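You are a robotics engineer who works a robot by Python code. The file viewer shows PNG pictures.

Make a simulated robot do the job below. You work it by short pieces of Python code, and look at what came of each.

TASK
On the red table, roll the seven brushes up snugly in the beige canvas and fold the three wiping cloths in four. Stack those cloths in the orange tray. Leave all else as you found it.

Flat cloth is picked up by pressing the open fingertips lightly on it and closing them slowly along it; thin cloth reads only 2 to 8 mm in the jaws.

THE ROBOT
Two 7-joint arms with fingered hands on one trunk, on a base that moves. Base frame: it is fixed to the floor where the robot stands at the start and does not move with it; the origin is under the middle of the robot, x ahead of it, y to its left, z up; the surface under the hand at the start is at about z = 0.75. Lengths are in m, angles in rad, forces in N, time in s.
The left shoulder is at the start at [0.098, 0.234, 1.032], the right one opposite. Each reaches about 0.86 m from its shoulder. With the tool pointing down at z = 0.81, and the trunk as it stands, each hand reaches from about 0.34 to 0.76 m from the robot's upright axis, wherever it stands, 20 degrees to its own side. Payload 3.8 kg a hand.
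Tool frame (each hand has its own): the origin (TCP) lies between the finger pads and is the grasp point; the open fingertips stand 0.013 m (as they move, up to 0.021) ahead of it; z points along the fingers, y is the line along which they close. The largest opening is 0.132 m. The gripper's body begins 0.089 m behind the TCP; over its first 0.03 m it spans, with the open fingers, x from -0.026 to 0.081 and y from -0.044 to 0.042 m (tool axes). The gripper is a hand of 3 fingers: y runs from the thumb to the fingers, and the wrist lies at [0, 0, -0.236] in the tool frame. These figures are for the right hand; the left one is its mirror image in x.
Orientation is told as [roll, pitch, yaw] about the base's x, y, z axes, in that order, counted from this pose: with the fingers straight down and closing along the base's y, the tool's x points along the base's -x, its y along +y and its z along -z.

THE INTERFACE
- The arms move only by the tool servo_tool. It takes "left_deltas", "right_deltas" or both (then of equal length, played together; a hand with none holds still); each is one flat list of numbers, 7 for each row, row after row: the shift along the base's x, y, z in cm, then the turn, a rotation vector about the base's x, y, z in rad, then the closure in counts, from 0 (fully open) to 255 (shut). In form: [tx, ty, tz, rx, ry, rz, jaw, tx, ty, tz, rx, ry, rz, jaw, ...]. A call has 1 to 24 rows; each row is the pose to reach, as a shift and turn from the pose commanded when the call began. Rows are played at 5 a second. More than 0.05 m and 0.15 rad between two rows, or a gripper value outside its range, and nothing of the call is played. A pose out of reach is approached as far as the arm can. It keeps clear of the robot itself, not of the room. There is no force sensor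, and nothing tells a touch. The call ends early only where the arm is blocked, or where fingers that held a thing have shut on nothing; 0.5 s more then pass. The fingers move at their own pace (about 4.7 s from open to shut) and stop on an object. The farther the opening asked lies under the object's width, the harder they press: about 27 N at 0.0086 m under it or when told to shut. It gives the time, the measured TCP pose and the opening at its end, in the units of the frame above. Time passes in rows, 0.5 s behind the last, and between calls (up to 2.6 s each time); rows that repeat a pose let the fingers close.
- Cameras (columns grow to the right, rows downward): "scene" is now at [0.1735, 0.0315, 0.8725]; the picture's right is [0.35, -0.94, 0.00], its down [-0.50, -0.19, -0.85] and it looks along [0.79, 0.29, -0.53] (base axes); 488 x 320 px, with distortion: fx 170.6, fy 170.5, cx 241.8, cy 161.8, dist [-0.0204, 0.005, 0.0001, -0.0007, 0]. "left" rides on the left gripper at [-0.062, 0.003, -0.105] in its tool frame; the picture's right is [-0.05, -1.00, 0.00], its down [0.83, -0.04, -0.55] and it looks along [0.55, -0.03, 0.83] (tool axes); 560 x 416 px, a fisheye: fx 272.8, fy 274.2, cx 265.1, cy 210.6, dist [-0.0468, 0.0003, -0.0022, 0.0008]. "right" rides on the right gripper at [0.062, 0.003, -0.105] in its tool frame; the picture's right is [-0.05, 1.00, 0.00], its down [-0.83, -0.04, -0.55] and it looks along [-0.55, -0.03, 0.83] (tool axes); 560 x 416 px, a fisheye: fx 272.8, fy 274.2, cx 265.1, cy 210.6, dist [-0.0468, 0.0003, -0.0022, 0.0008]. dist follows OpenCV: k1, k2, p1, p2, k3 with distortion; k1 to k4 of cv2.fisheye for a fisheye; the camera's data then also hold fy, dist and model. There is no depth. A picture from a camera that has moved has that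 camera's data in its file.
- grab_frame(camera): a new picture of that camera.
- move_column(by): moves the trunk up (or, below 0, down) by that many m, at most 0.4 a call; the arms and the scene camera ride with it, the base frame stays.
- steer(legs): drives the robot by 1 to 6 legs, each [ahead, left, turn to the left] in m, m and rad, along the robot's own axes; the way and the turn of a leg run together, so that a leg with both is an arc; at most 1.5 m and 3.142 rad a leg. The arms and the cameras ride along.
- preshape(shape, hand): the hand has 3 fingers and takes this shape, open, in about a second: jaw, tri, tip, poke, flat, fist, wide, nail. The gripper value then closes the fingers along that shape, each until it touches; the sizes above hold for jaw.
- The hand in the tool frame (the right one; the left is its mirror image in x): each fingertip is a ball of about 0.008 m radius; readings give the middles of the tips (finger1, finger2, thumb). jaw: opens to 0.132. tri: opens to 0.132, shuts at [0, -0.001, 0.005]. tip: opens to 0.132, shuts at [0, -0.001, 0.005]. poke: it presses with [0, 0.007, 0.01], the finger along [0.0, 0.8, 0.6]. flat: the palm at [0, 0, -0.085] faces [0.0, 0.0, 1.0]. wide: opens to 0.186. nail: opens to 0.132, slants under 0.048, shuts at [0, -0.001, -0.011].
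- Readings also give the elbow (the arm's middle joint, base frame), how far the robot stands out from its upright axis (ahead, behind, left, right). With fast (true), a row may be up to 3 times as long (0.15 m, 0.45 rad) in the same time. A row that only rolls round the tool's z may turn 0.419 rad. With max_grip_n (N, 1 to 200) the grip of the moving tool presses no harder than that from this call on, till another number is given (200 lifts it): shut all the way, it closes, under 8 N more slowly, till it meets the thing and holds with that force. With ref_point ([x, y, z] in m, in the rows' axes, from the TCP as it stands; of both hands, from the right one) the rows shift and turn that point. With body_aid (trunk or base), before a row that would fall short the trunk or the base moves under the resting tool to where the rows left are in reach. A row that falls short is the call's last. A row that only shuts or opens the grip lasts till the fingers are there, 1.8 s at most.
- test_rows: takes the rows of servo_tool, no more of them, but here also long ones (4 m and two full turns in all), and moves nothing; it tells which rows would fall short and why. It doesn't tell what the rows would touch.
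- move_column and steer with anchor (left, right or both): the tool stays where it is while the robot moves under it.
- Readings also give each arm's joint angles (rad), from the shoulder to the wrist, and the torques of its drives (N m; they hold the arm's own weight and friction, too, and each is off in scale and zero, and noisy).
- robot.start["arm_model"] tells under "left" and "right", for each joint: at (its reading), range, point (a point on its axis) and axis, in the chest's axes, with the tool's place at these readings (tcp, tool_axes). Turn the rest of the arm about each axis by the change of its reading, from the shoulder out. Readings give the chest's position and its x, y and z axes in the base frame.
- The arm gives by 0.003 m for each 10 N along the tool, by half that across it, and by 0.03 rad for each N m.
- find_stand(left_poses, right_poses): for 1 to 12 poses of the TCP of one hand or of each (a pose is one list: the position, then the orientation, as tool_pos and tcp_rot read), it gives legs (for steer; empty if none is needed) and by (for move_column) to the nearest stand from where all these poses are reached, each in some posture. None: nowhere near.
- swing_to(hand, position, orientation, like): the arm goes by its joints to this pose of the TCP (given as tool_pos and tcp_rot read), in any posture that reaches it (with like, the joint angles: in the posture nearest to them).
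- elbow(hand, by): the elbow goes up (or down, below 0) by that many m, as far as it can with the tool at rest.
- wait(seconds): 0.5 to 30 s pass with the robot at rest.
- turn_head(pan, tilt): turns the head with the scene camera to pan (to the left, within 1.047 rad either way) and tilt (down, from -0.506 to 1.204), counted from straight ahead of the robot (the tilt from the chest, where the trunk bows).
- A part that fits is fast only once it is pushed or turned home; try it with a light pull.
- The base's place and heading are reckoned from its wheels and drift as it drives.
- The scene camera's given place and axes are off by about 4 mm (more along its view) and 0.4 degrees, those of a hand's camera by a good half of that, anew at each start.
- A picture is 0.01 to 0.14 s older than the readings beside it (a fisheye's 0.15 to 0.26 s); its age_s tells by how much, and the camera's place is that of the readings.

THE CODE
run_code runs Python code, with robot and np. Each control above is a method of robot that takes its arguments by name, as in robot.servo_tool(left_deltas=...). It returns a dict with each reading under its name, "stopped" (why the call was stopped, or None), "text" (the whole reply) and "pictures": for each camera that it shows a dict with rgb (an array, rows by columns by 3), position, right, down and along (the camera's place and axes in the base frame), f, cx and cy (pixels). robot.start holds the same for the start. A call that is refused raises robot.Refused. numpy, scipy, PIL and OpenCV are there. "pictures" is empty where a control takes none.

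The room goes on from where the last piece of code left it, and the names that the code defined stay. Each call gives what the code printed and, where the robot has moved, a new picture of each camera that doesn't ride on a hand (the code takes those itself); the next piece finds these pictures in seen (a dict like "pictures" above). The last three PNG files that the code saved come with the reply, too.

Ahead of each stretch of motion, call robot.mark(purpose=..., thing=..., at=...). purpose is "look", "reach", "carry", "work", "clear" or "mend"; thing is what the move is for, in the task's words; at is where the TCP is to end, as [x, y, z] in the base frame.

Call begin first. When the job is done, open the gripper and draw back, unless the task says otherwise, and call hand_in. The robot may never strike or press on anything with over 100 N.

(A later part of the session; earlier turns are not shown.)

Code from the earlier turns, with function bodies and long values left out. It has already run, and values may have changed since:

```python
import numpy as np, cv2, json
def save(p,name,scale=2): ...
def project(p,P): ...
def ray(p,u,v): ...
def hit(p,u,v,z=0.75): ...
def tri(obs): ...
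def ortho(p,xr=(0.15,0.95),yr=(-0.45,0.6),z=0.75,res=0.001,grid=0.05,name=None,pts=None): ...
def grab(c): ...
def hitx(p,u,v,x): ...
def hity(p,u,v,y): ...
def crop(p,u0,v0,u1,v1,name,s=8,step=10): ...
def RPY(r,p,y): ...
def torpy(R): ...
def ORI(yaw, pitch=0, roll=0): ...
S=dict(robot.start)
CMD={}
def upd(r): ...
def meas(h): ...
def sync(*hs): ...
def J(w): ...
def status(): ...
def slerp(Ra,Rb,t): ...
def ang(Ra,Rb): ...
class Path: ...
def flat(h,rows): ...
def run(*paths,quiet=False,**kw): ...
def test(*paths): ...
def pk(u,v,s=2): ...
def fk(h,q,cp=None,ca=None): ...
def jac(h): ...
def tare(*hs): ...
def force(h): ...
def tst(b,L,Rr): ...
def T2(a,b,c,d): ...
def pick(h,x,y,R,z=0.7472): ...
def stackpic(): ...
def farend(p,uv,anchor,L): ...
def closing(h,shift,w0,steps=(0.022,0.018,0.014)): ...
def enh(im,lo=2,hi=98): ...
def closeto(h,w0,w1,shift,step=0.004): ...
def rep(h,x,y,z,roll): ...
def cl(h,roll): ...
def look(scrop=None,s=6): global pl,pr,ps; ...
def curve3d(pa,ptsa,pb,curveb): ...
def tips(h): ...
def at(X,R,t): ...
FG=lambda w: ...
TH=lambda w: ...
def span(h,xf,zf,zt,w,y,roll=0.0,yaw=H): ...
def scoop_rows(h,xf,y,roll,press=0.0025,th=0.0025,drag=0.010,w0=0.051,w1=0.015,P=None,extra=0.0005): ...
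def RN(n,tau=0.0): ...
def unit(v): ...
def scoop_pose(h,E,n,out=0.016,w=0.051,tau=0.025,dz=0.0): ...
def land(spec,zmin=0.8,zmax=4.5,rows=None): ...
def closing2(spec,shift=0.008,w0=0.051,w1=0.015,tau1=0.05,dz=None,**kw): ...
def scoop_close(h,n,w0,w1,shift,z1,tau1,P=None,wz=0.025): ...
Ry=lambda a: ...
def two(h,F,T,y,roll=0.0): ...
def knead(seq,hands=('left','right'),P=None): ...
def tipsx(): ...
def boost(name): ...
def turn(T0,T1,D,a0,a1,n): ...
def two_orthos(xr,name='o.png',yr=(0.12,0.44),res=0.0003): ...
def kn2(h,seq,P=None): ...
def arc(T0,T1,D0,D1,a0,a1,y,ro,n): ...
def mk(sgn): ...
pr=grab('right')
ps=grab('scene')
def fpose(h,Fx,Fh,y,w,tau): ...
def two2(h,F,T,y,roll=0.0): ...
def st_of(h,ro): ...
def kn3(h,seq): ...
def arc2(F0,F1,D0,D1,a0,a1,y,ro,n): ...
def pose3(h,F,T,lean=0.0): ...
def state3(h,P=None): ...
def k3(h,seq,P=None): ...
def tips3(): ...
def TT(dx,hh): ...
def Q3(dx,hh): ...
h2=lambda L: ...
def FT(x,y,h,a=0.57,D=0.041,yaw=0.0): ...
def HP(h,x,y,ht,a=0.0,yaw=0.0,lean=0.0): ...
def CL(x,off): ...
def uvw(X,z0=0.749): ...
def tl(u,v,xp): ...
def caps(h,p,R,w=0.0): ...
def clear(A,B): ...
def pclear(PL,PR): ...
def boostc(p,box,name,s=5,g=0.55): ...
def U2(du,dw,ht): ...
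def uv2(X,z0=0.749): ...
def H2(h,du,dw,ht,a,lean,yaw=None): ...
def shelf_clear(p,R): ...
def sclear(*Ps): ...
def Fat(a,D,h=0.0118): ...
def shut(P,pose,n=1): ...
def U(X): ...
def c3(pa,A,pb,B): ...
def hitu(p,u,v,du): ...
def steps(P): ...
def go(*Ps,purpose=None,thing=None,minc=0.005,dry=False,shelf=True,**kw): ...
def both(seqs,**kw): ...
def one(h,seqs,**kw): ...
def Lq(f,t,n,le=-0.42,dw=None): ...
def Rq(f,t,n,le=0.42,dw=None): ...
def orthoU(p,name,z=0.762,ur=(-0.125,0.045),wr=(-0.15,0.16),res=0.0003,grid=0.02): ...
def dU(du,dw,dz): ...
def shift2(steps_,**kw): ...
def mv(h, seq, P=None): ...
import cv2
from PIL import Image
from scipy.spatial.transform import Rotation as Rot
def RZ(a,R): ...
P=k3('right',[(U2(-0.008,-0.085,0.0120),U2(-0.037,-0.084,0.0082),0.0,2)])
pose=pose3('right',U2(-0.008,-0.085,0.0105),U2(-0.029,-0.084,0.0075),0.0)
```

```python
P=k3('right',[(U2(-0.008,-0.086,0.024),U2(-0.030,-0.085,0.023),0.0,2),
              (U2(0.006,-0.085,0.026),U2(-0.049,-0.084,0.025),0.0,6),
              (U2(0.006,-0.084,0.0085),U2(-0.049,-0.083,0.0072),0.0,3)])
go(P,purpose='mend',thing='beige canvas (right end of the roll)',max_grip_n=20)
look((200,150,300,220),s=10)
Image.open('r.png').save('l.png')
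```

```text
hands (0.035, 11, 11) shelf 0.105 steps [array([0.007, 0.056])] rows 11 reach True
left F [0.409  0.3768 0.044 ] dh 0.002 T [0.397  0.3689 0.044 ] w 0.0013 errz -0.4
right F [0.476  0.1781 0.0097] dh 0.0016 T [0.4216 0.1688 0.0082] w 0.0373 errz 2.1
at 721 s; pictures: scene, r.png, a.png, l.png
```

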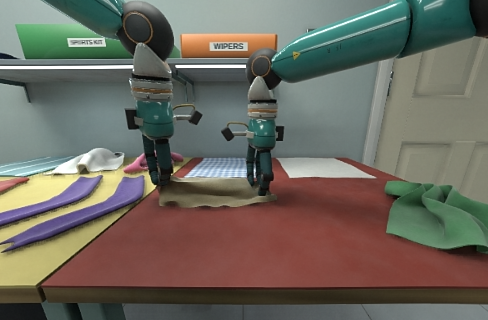

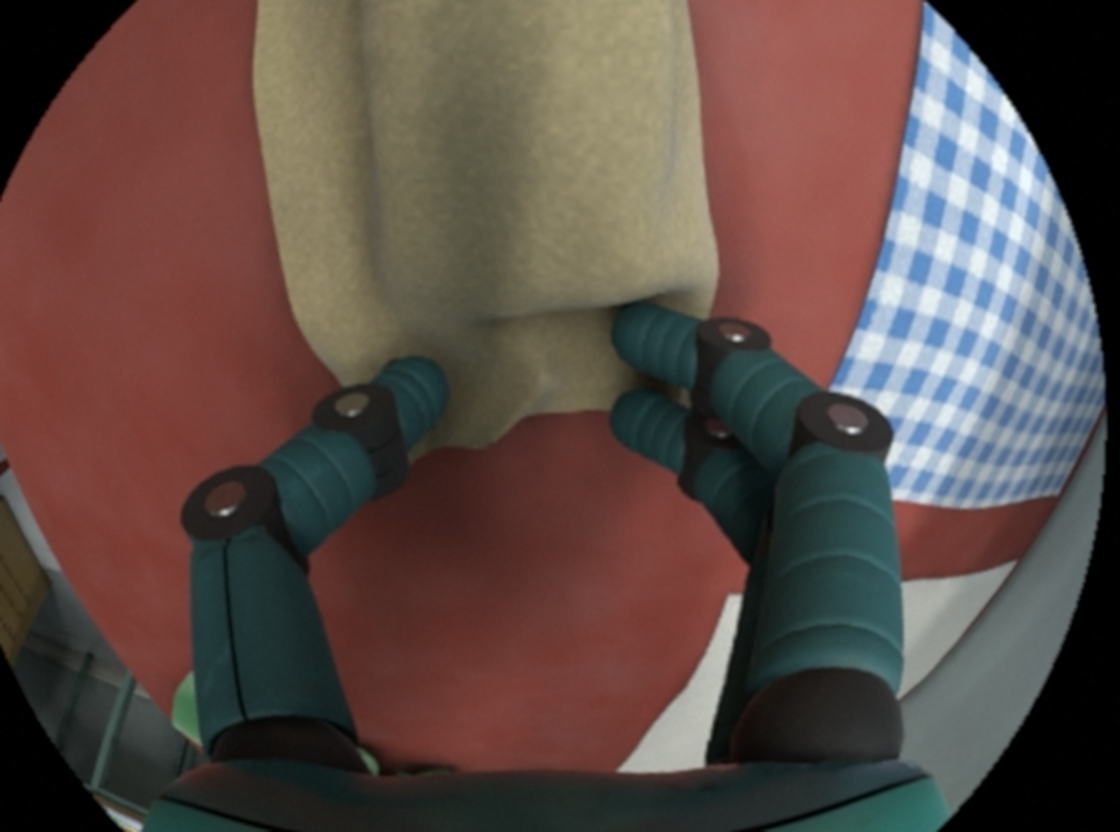

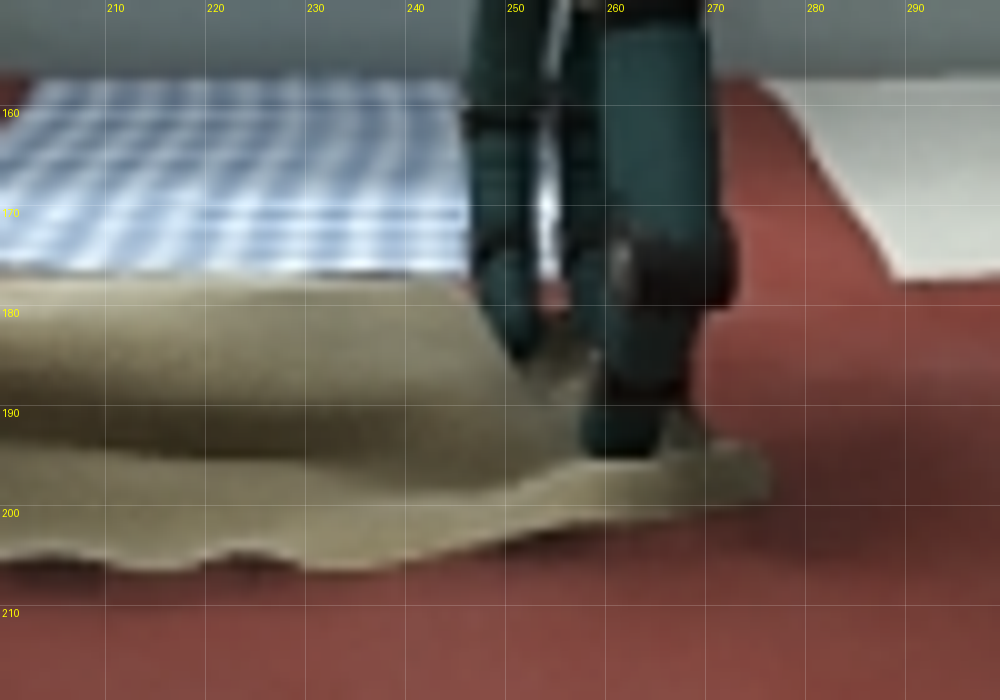

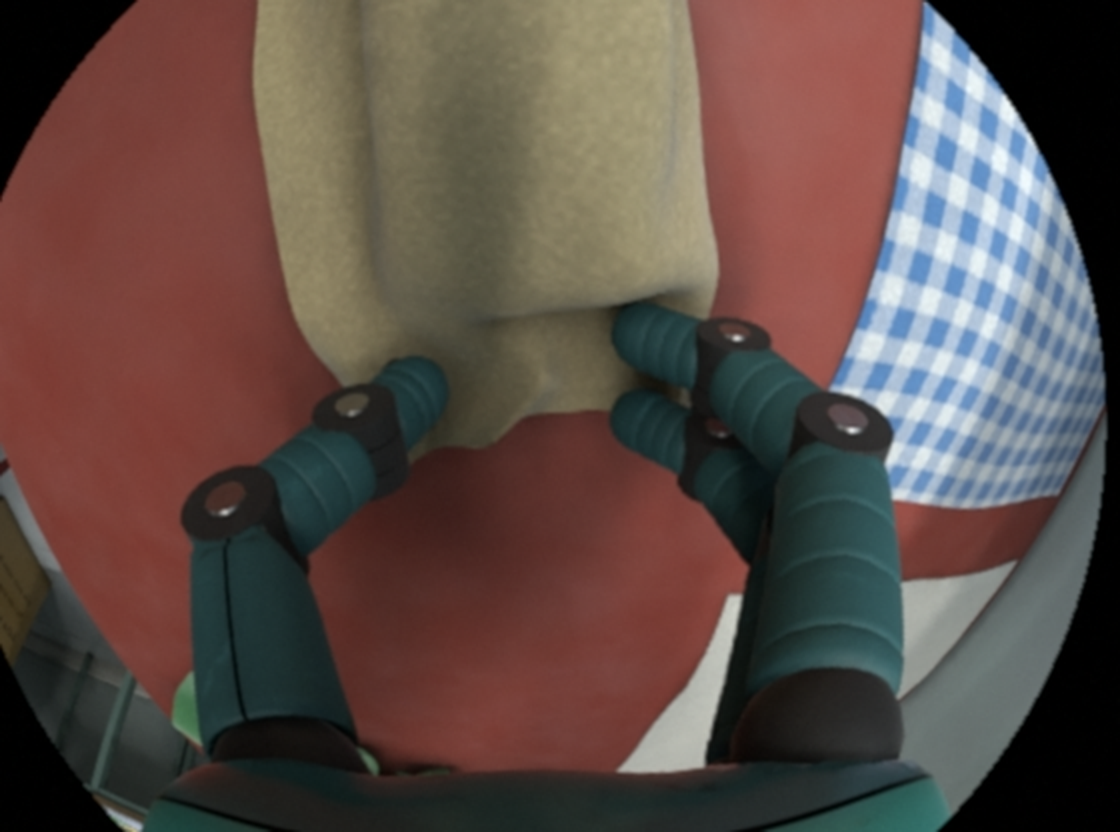

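```python
P=k3('right',[(U2(0.006,-0.084,0.0085),U2(-0.024,-0.082,0.0075),0.0,5)])
go(P,purpose='mend',thing='beige canvas (right end of the roll)',max_grip_n=20)
look((200,150,300,220),s=10)
crop(pr,170,100,370,250,'l.png',s=5,step=20)
```

```text
hands (0.0391, 11, 11) shelf 0.107 steps [array([0.002, 0.018])] rows 5 reach True
left F [0.4092 0.377  0.0437] dh 0.002 T [0.3972 0.369  0.0437] w 0.0013 errz -0.7
right F [0.4702 0.1784 0.011 ] dh 0.0009 T [0.4565 0.1764 0.0118] w 0.009 errz 0.1
at 723 s; pictures: scene, r.png, a.png, l.png
```

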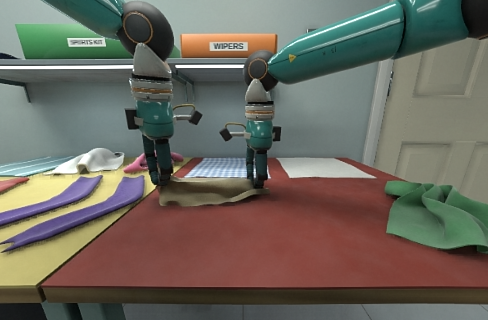

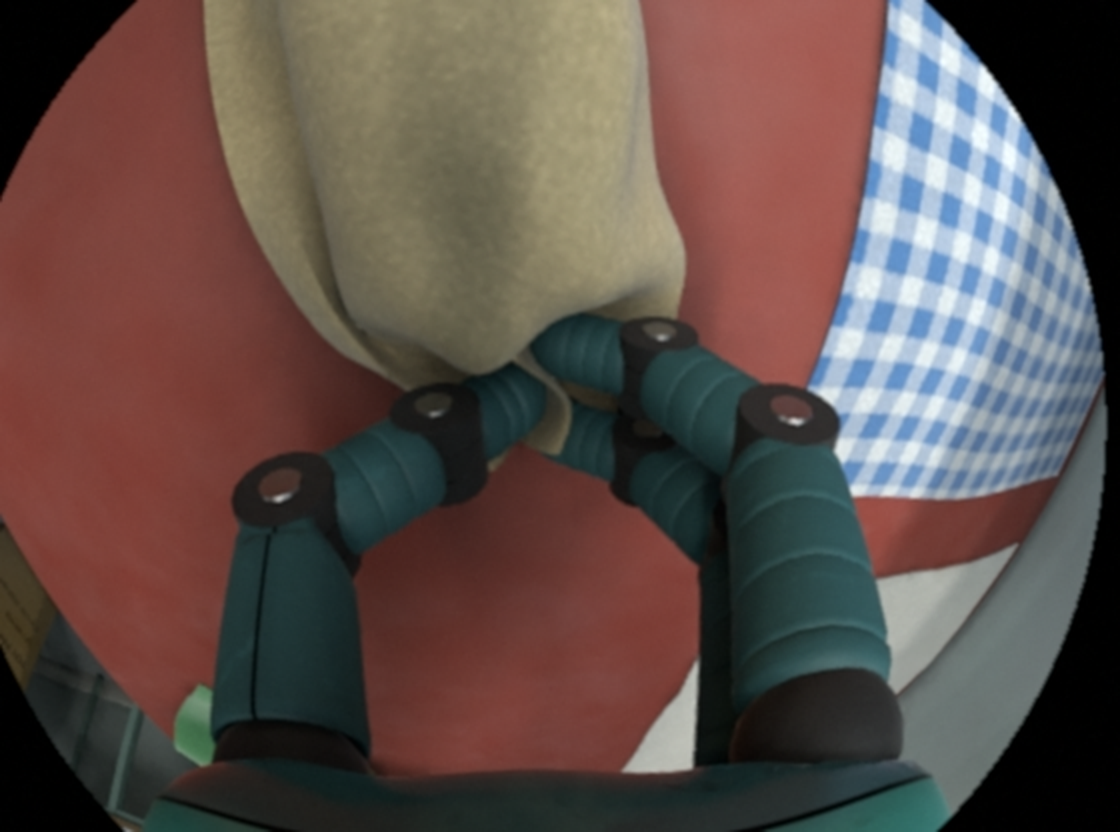

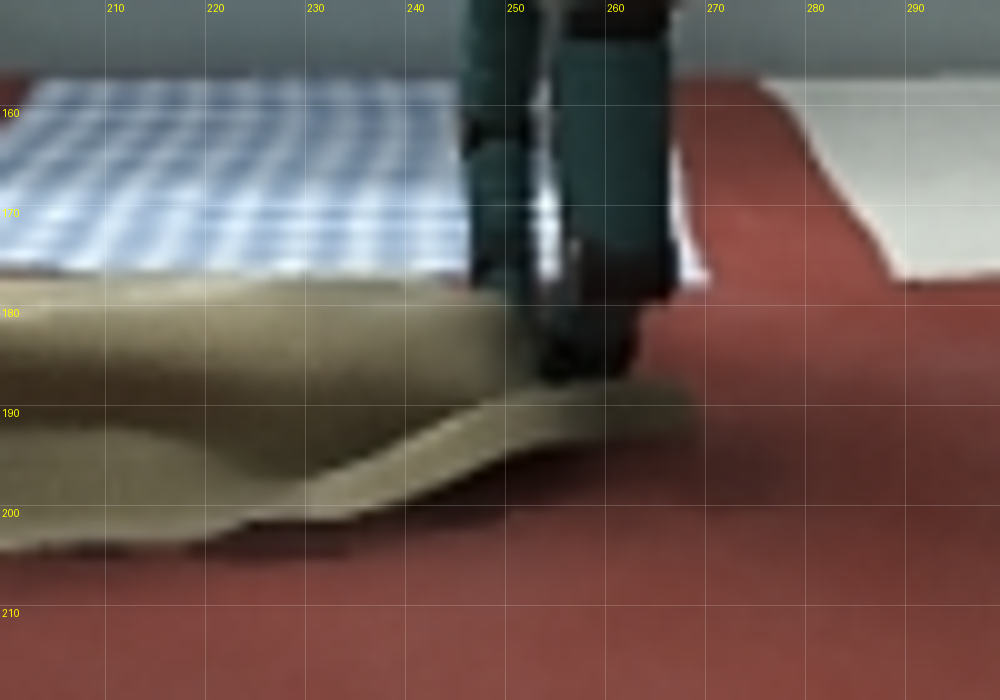

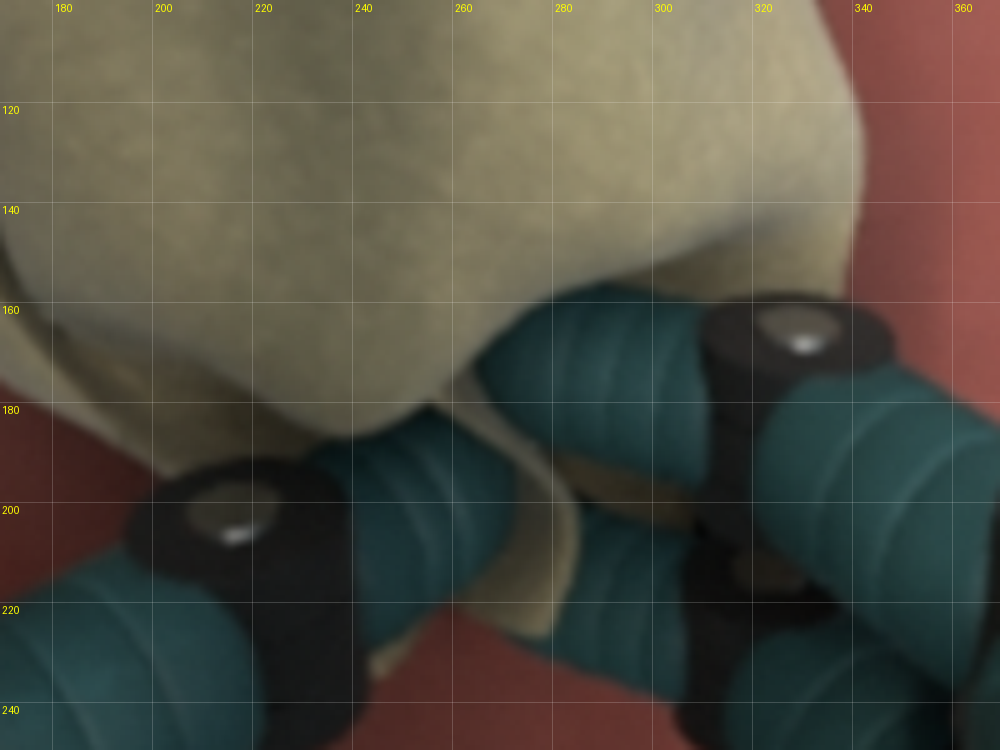

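```python
P=Path('right'); p0=CMD['right'][0].copy()
P.to(p0+[0,0,-0.001],j=255,n=1); P.hold(3)
P.to(p0+dU(-0.002,-0.003,0.012),n=2); P.to(p0+dU(-0.006,-0.008,0.026),n=2)
go(P,purpose='work',thing='beige canvas (lift the roll by its ends)',max_grip_n=20)
look((140,140,300,220),s=7)
```

```text
hands (0.0377, 11, 11) shelf 0.1048 steps [array([0.008, 0.   ])] rows 8 reach True
left F [0.4092 0.377  0.0437] dh 0.002 T [0.3972 0.369  0.0437] w 0.0013 errz -0.7
right F [0.4625 0.1679 0.036 ] dh -0.0015 T [0.4518 0.1666 0.036 ] w 0.0025 errz 0.3
at 725 s; pictures: scene, r.png, l.png, a.png
```

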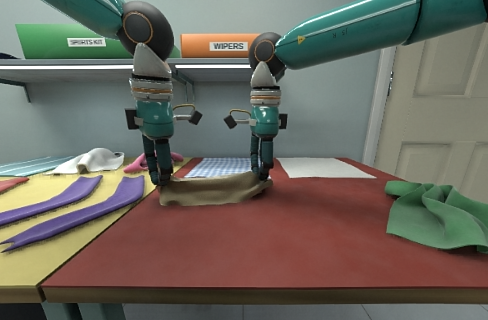

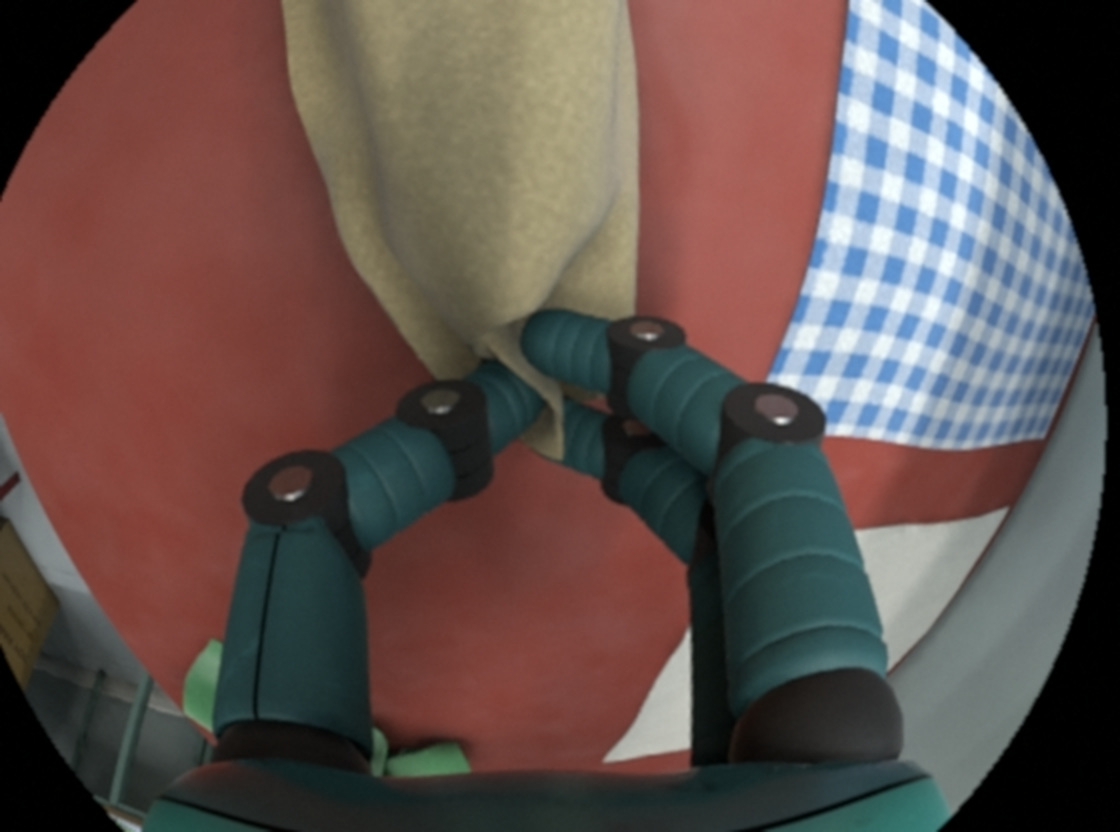

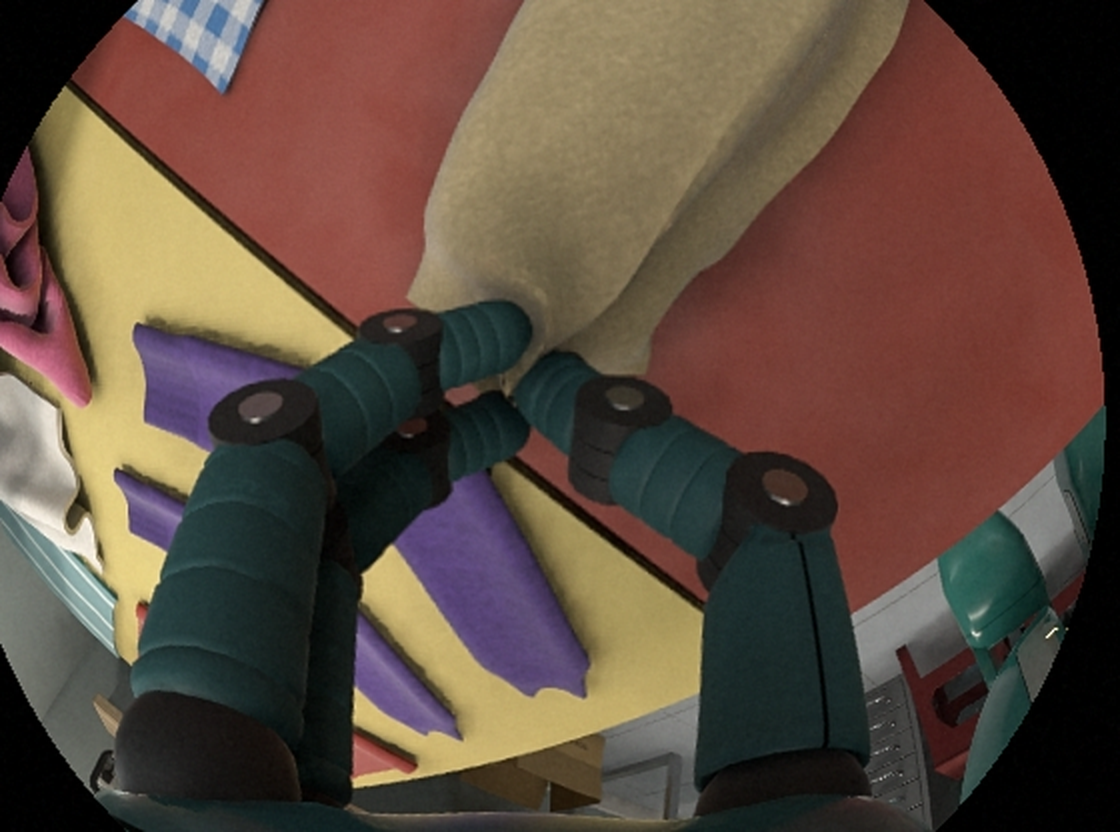

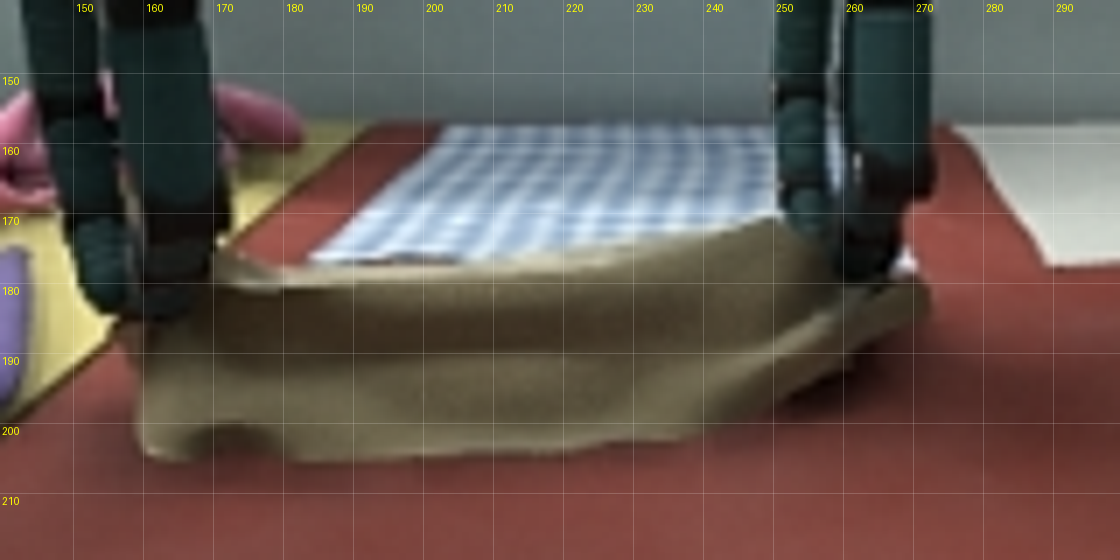

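```python
def enh(p,u0,v0,u1,v1,name,s=12,gam=0.6):
    im=p['rgb'][v0:v1,u0:u1].astype(float)/255
    im=(im**gam); lo,hi=np.percentile(im,1),np.percentile(im,99)
    im=np.clip((im-lo)/(hi-lo),0,1)*255
    Image.fromarray(cv2.resize(im.astype(np.uint8),None,fx=s,fy=s,interpolation=cv2.INTER_CUBIC)).save(name)
enh(ps,220,160,290,210,'a.png',s=15)
enh(pr,180,120,340,260,'b.png',s=7,gam=0.8)
print(S.get('right_torques'), [k for k in S.keys()])
```

```text
None ['stopped', 'text', 'time', 'left_tool_pos', 'left_tcp_rot', 'left_width', 'left_shape', 'left_fingertips', 'left_joint angles', 'left_joint torques', 'left_elbow', 'right_tool_pos', 'right_tcp_rot', 'right_width', 'right_shape', 'right_fingertips', 'right_joint angles', 'right_joint torques', 'right_elbow', 'trunk travel left (down, up)', 'robot x, y, heading', 'stands out', 'chest position', 'chest axes', 'head pan, tilt', 'pictures', 'arm_model', "right joints allow a turn about the tool's z of", "left joints allow a turn about the tool's z of", 'stopped in row 4 (right hand)', 'stopped in row 13 (right hand)', 'stopped in row 6 (right hand)', 'stopped in row 5 (right hand)']
at 725 s; pictures: a.png, b.png
```

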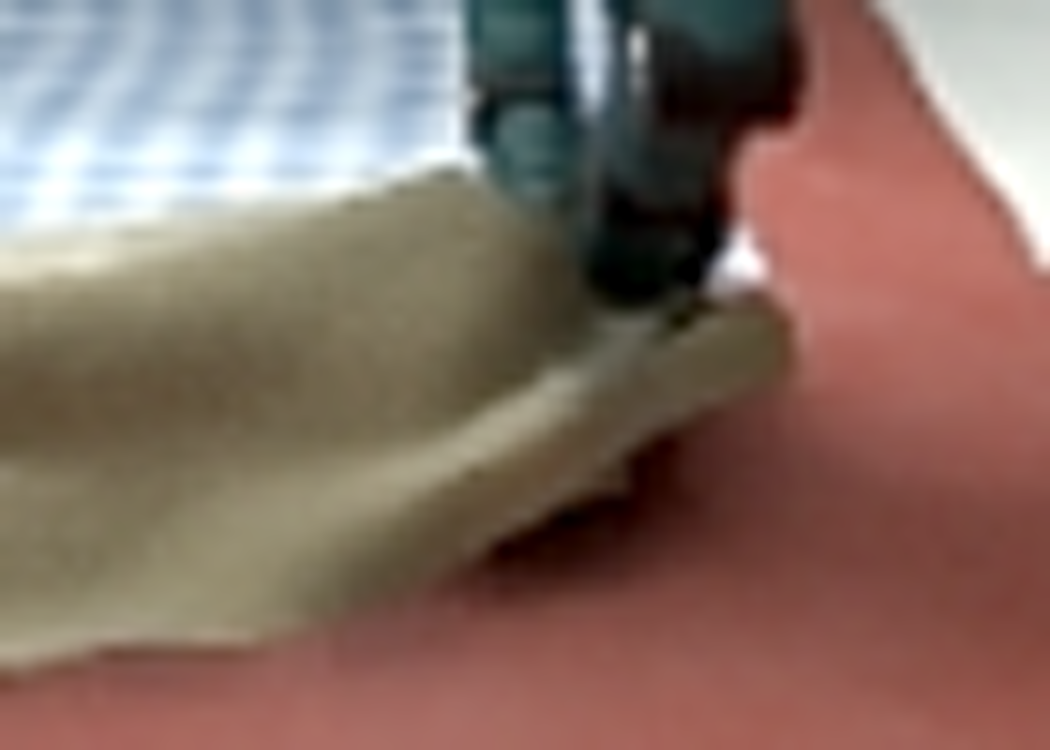

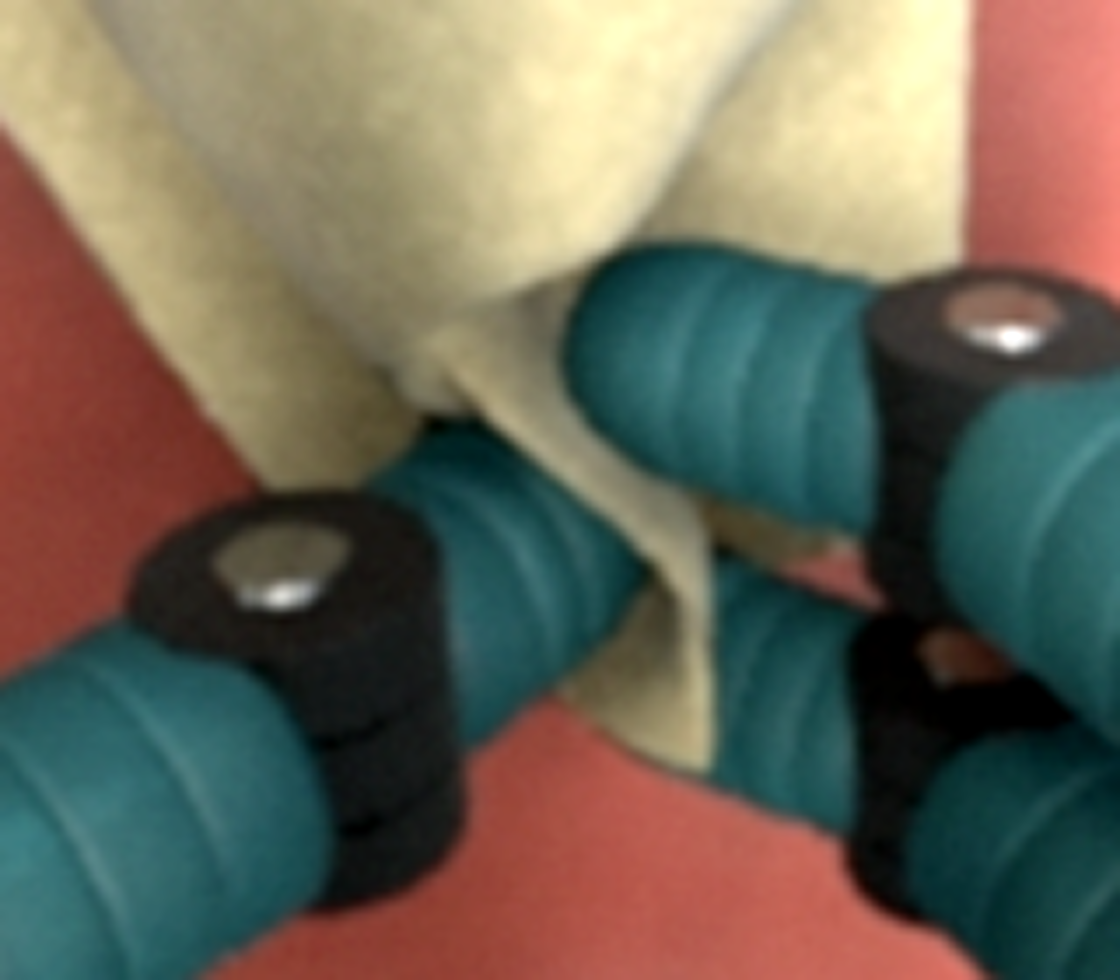

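```python
P=mv('right',[(0.016,0.002,0.012,2)])
go(P,purpose='work',thing='beige canvas (take up the tail)')
look((140,140,300,220),s=7)
enh(ps,220,155,290,205,'l.png',s=15)
```

```text
hands (0.0394, 11, 11) shelf 0.0884 steps [array([0.01, 0.  ])] rows 2 reach True
left F [0.4092 0.377  0.0436] dh 0.002 T [0.3972 0.369  0.0436] w 0.0013 errz -0.8
right F [0.4776 0.1737 0.0481] dh -0.0015 T [0.4669 0.1724 0.0481] w 0.0025 errz 0.4
at 726 s; pictures: scene, r.png, a.png, l.png
```

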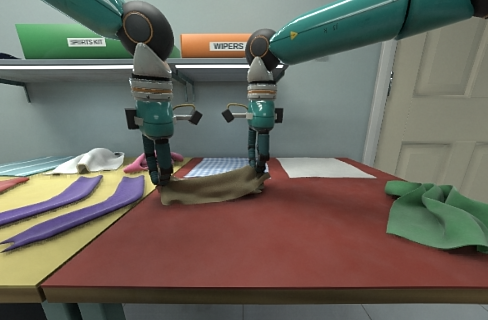

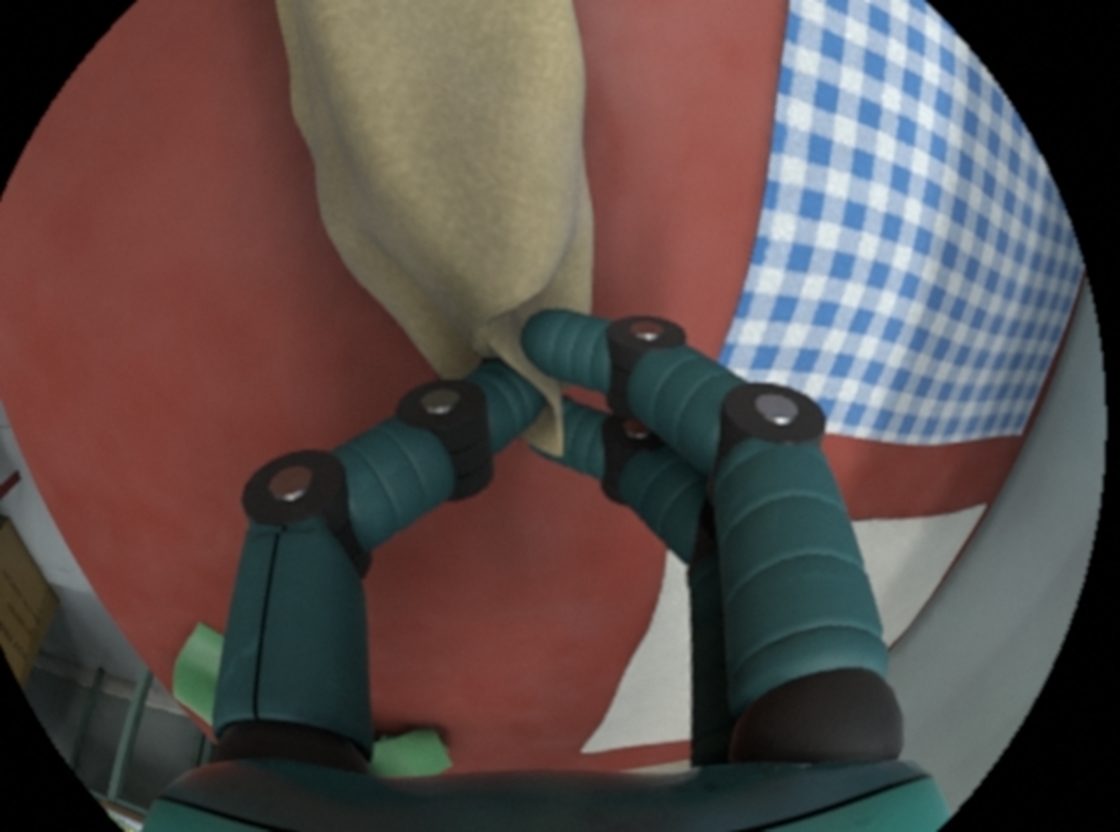

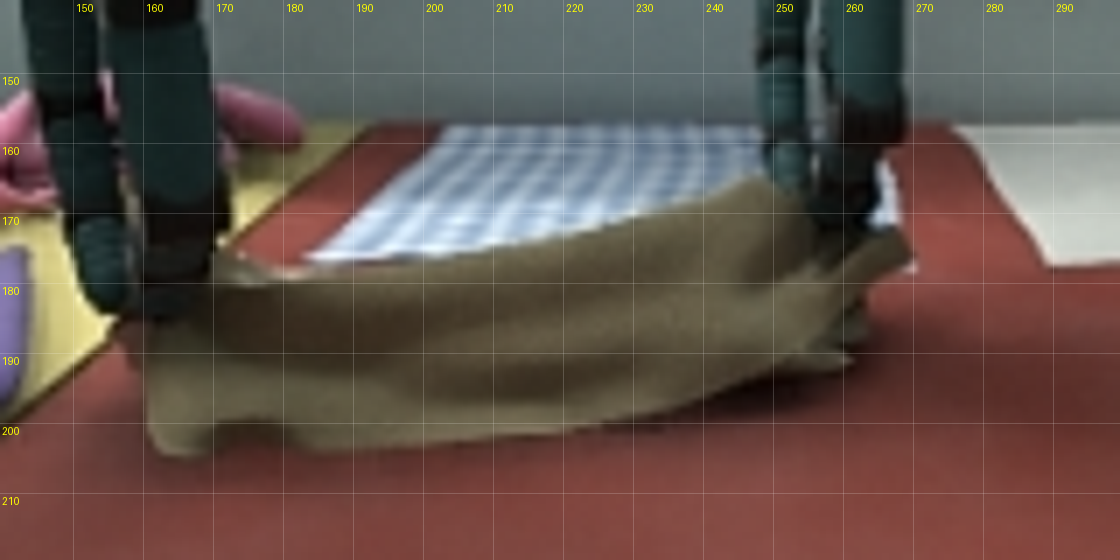

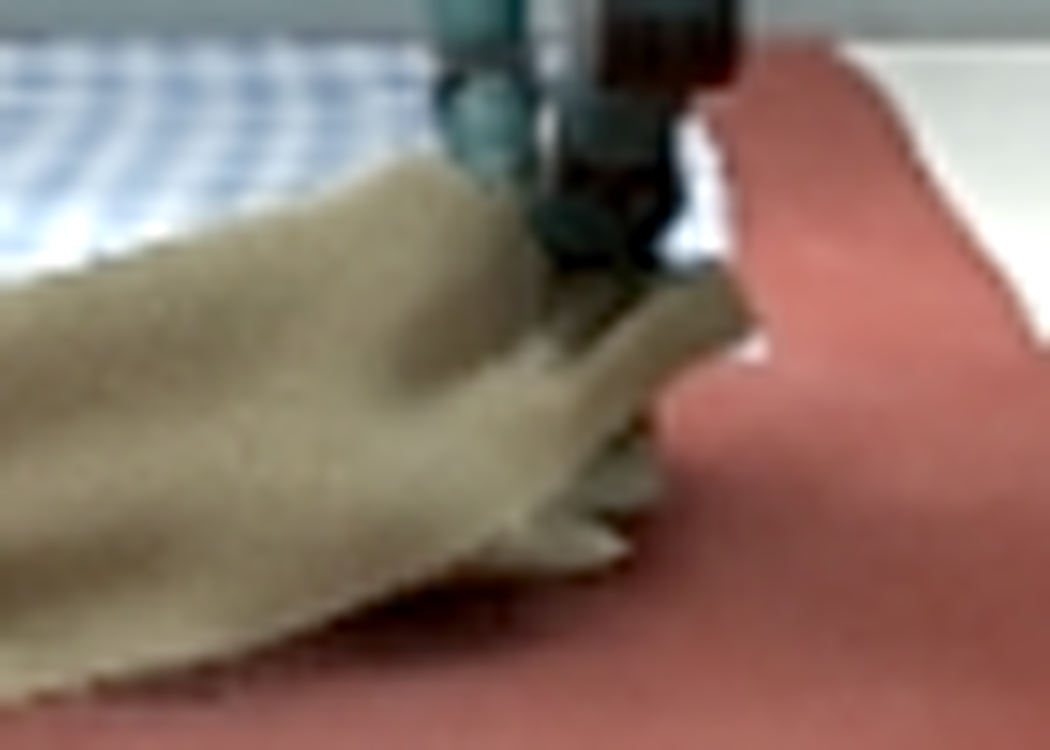

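```python
for nm,u,v in [('tail',165,205),('tail',190,204),('tail',205,203),('tail',220,201.5),('tail',232,199),('shadow',245,198),('shadow',256,195),('fold',261.5,191.5),('bottom edge',264,187)]:
    print(nm,u,v,[uv2(hit(ps,u+1.5,v,z)).tolist() for z in (0.750,0.757)])
pl=grab('left') if 'grab' in globals() else None
orthoU(pl,'a.png',z=0.765,ur=(-0.10,0.06),wr=(-0.02,0.16),res=0.00022)
orthoU(pr,'b.png',z=0.765,ur=(-0.10,0.06),wr=(-0.13,0.05),res=0.00022)
```

```text
tail 165 205 [[-0.0512, 0.1126, 0.001], [-0.065, 0.1088, 0.008]]
tail 190 204 [[-0.0559, 0.0656, 0.001], [-0.0695, 0.0639, 0.008]]
tail 205 203 [[-0.0572, 0.0369, 0.001], [-0.0707, 0.0365, 0.008]]
tail 220 201.5 [[-0.0564, 0.0075, 0.001], [-0.07, 0.0083, 0.008]]
tail 232 199 [[-0.0501, -0.0177, 0.001], [-0.0639, -0.0157, 0.008]]
shadow 245 198 [[-0.0507, -0.045, 0.001], [-0.0645, -0.0419, 0.008]]
shadow 256 195 [[-0.0412, -0.0715, 0.001], [-0.0554, -0.0673, 0.008]]
fold 261.5 191.5 [[-0.026, -0.0888, 0.001], [-0.0408, -0.0838, 0.008]]
bottom edge 264 187 [[-0.002, -0.1028, 0.001], [-0.0179, -0.0972, 0.008]]
at 726 s; pictures: a.png, b.png
```

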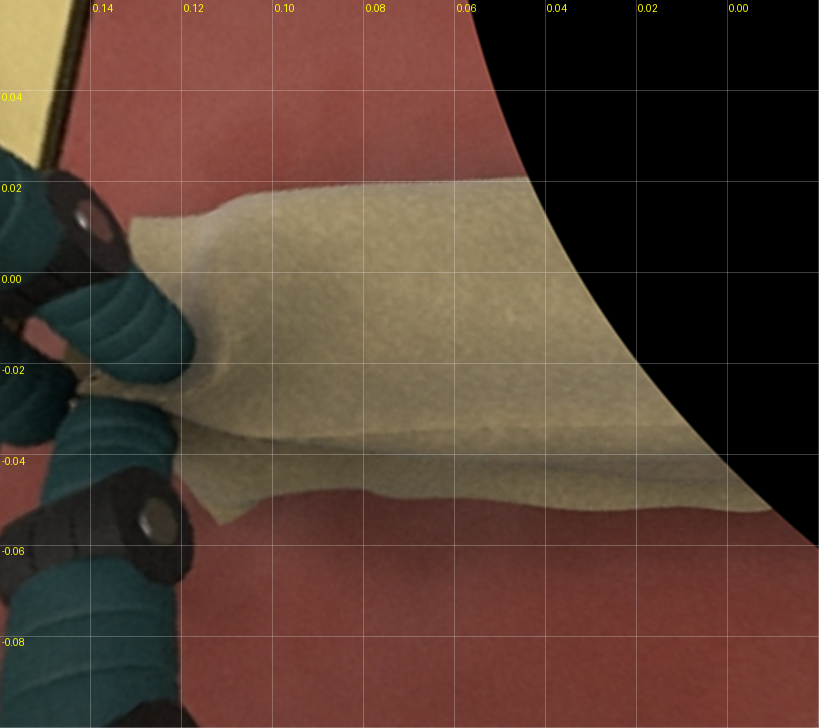

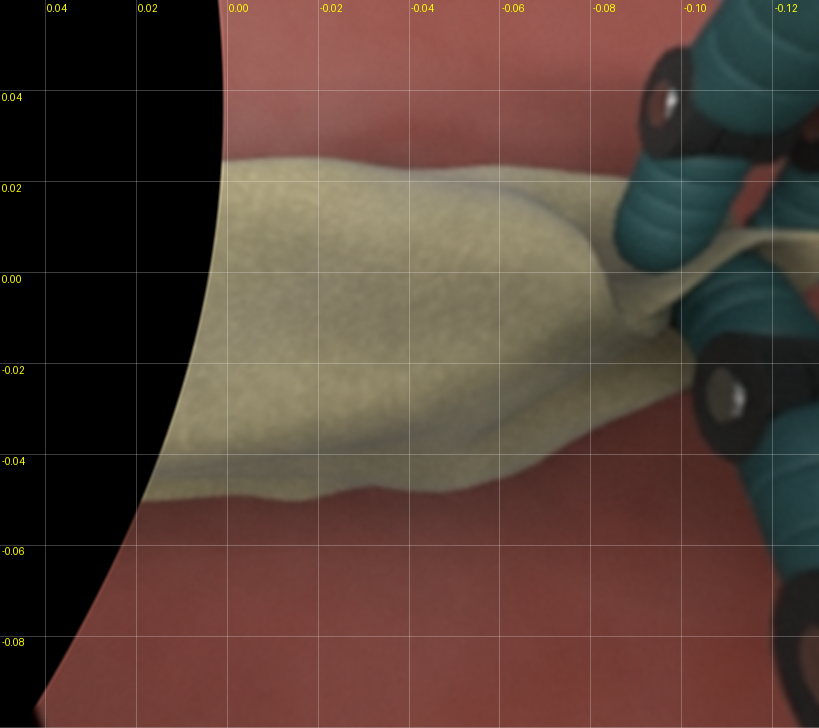

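```python
P=mv('right',[(0.002,0.003,-0.020,2),(0.004,0.004,-0.034,2)])
P=k3('right',[(U2(0.009,-0.085,0.0088),U2(-0.023,-0.083,0.019),0.0,3),
              (U2(0.009,-0.085,0.0085),U2(-0.042,-0.082,0.026),0.0,4),
              (U2(0.009,-0.085,0.0085),U2(-0.058,-0.081,0.020),0.0,3)],P)
go(P,purpose='mend',thing='beige canvas (right end of the roll)',max_grip_n=20)
look((200,150,300,220),s=10)
enh(ps,220,155,290,205,'l.png',s=15)
```

```text
hands (0.0389, 11, 11) shelf 0.0332 steps [array([0.01 , 0.171])] rows 14 reach True
NOT RUN
at 726 s; pictures: scene, r.png, a.png, l.png
```

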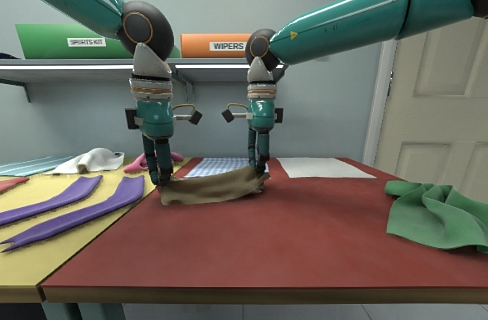

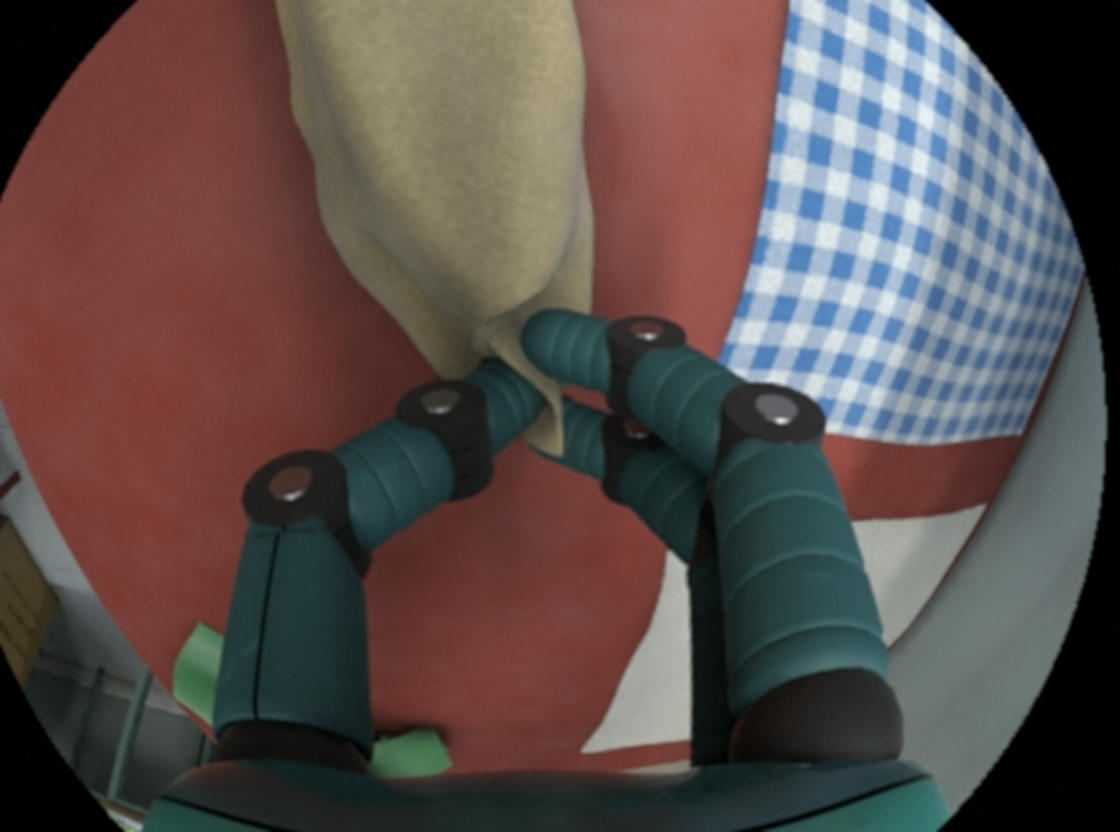

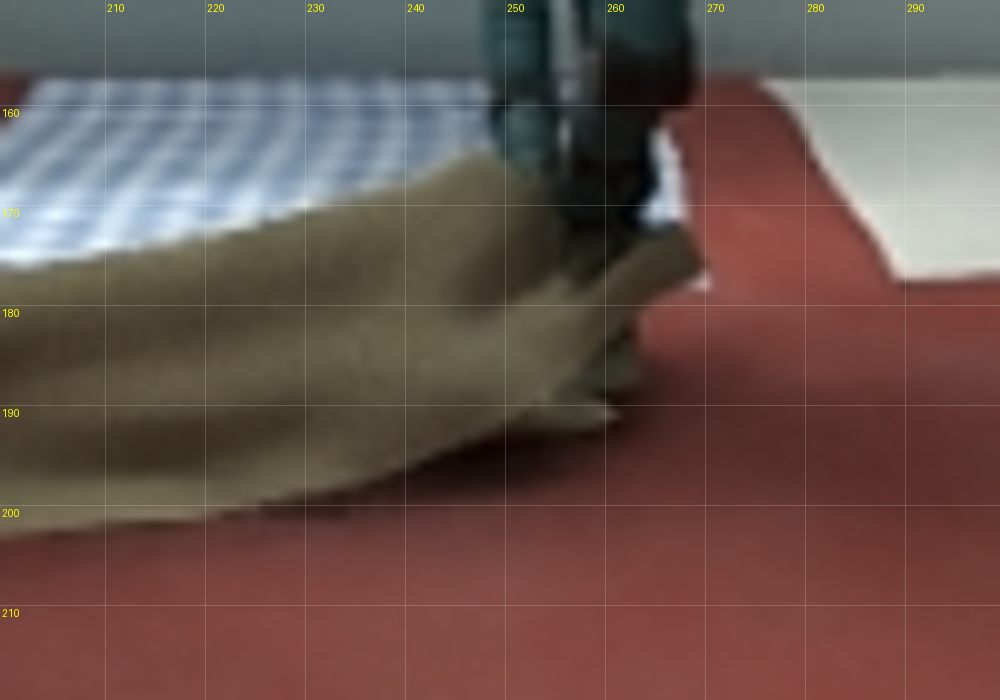

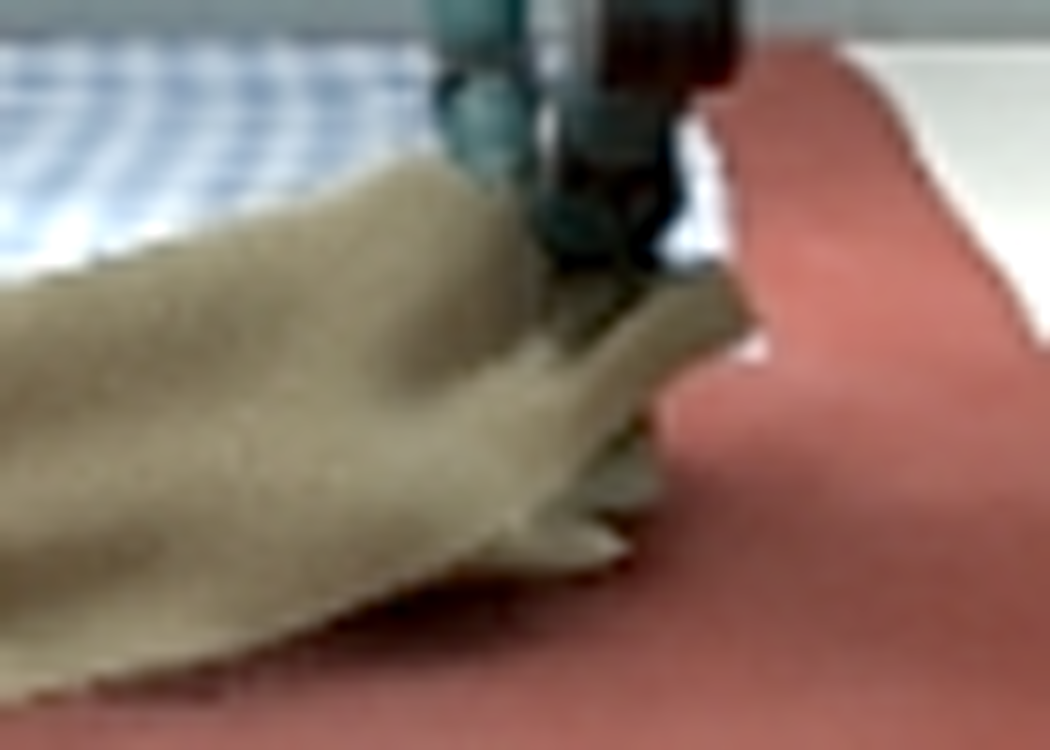

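```python
P=Path('right'); p0=CMD['right'][0].copy(); Rr=CMD['right'][1].copy()
axw=unit(dU(0,1,0))
def RA(ax,a,R): return Rot.from_rotvec(np.array(ax)*a).as_matrix()@R
P.to(p0+dU(0.003,0.003,-0.020),RA(axw,0.15,Rr),n=2); P.to(p0+dU(0.005,0.004,-0.035),RA(axw,0.28,Rr),n=2)
print(state3('right',P))
P=k3('right',[(U2(0.009,-0.085,0.0088),U2(-0.023,-0.083,0.019),0.0,3),
              (U2(0.009,-0.085,0.0085),U2(-0.042,-0.082,0.026),0.0,4),
              (U2(0.009,-0.085,0.0085),U2(-0.058,-0.081,0.020),0.0,3)],P)
go(P,purpose='mend',thing='beige canvas (right end of the roll)',max_grip_n=20)
look((200,150,300,220),s=10)
enh(ps,220,155,290,205,'l.png',s=15)
```

```text
[ 0.48338709  0.17746599  0.0088217   0.46712489  0.17549446  0.0136075
 -0.01945155]
hands (0.0405, 11, 11) shelf 0.0332 steps [array([0.01 , 0.075])] rows 14 reach True
left F [0.4092 0.377  0.0436] dh 0.002 T [0.3972 0.369  0.0437] w 0.0013 errz -0.8
right F [0.481  0.1788 0.0089] dh -0.0003 T [0.4124 0.1698 0.0213] w 0.0526 errz 0.6
at 729 s; pictures: scene, r.png, a.png, l.png
```

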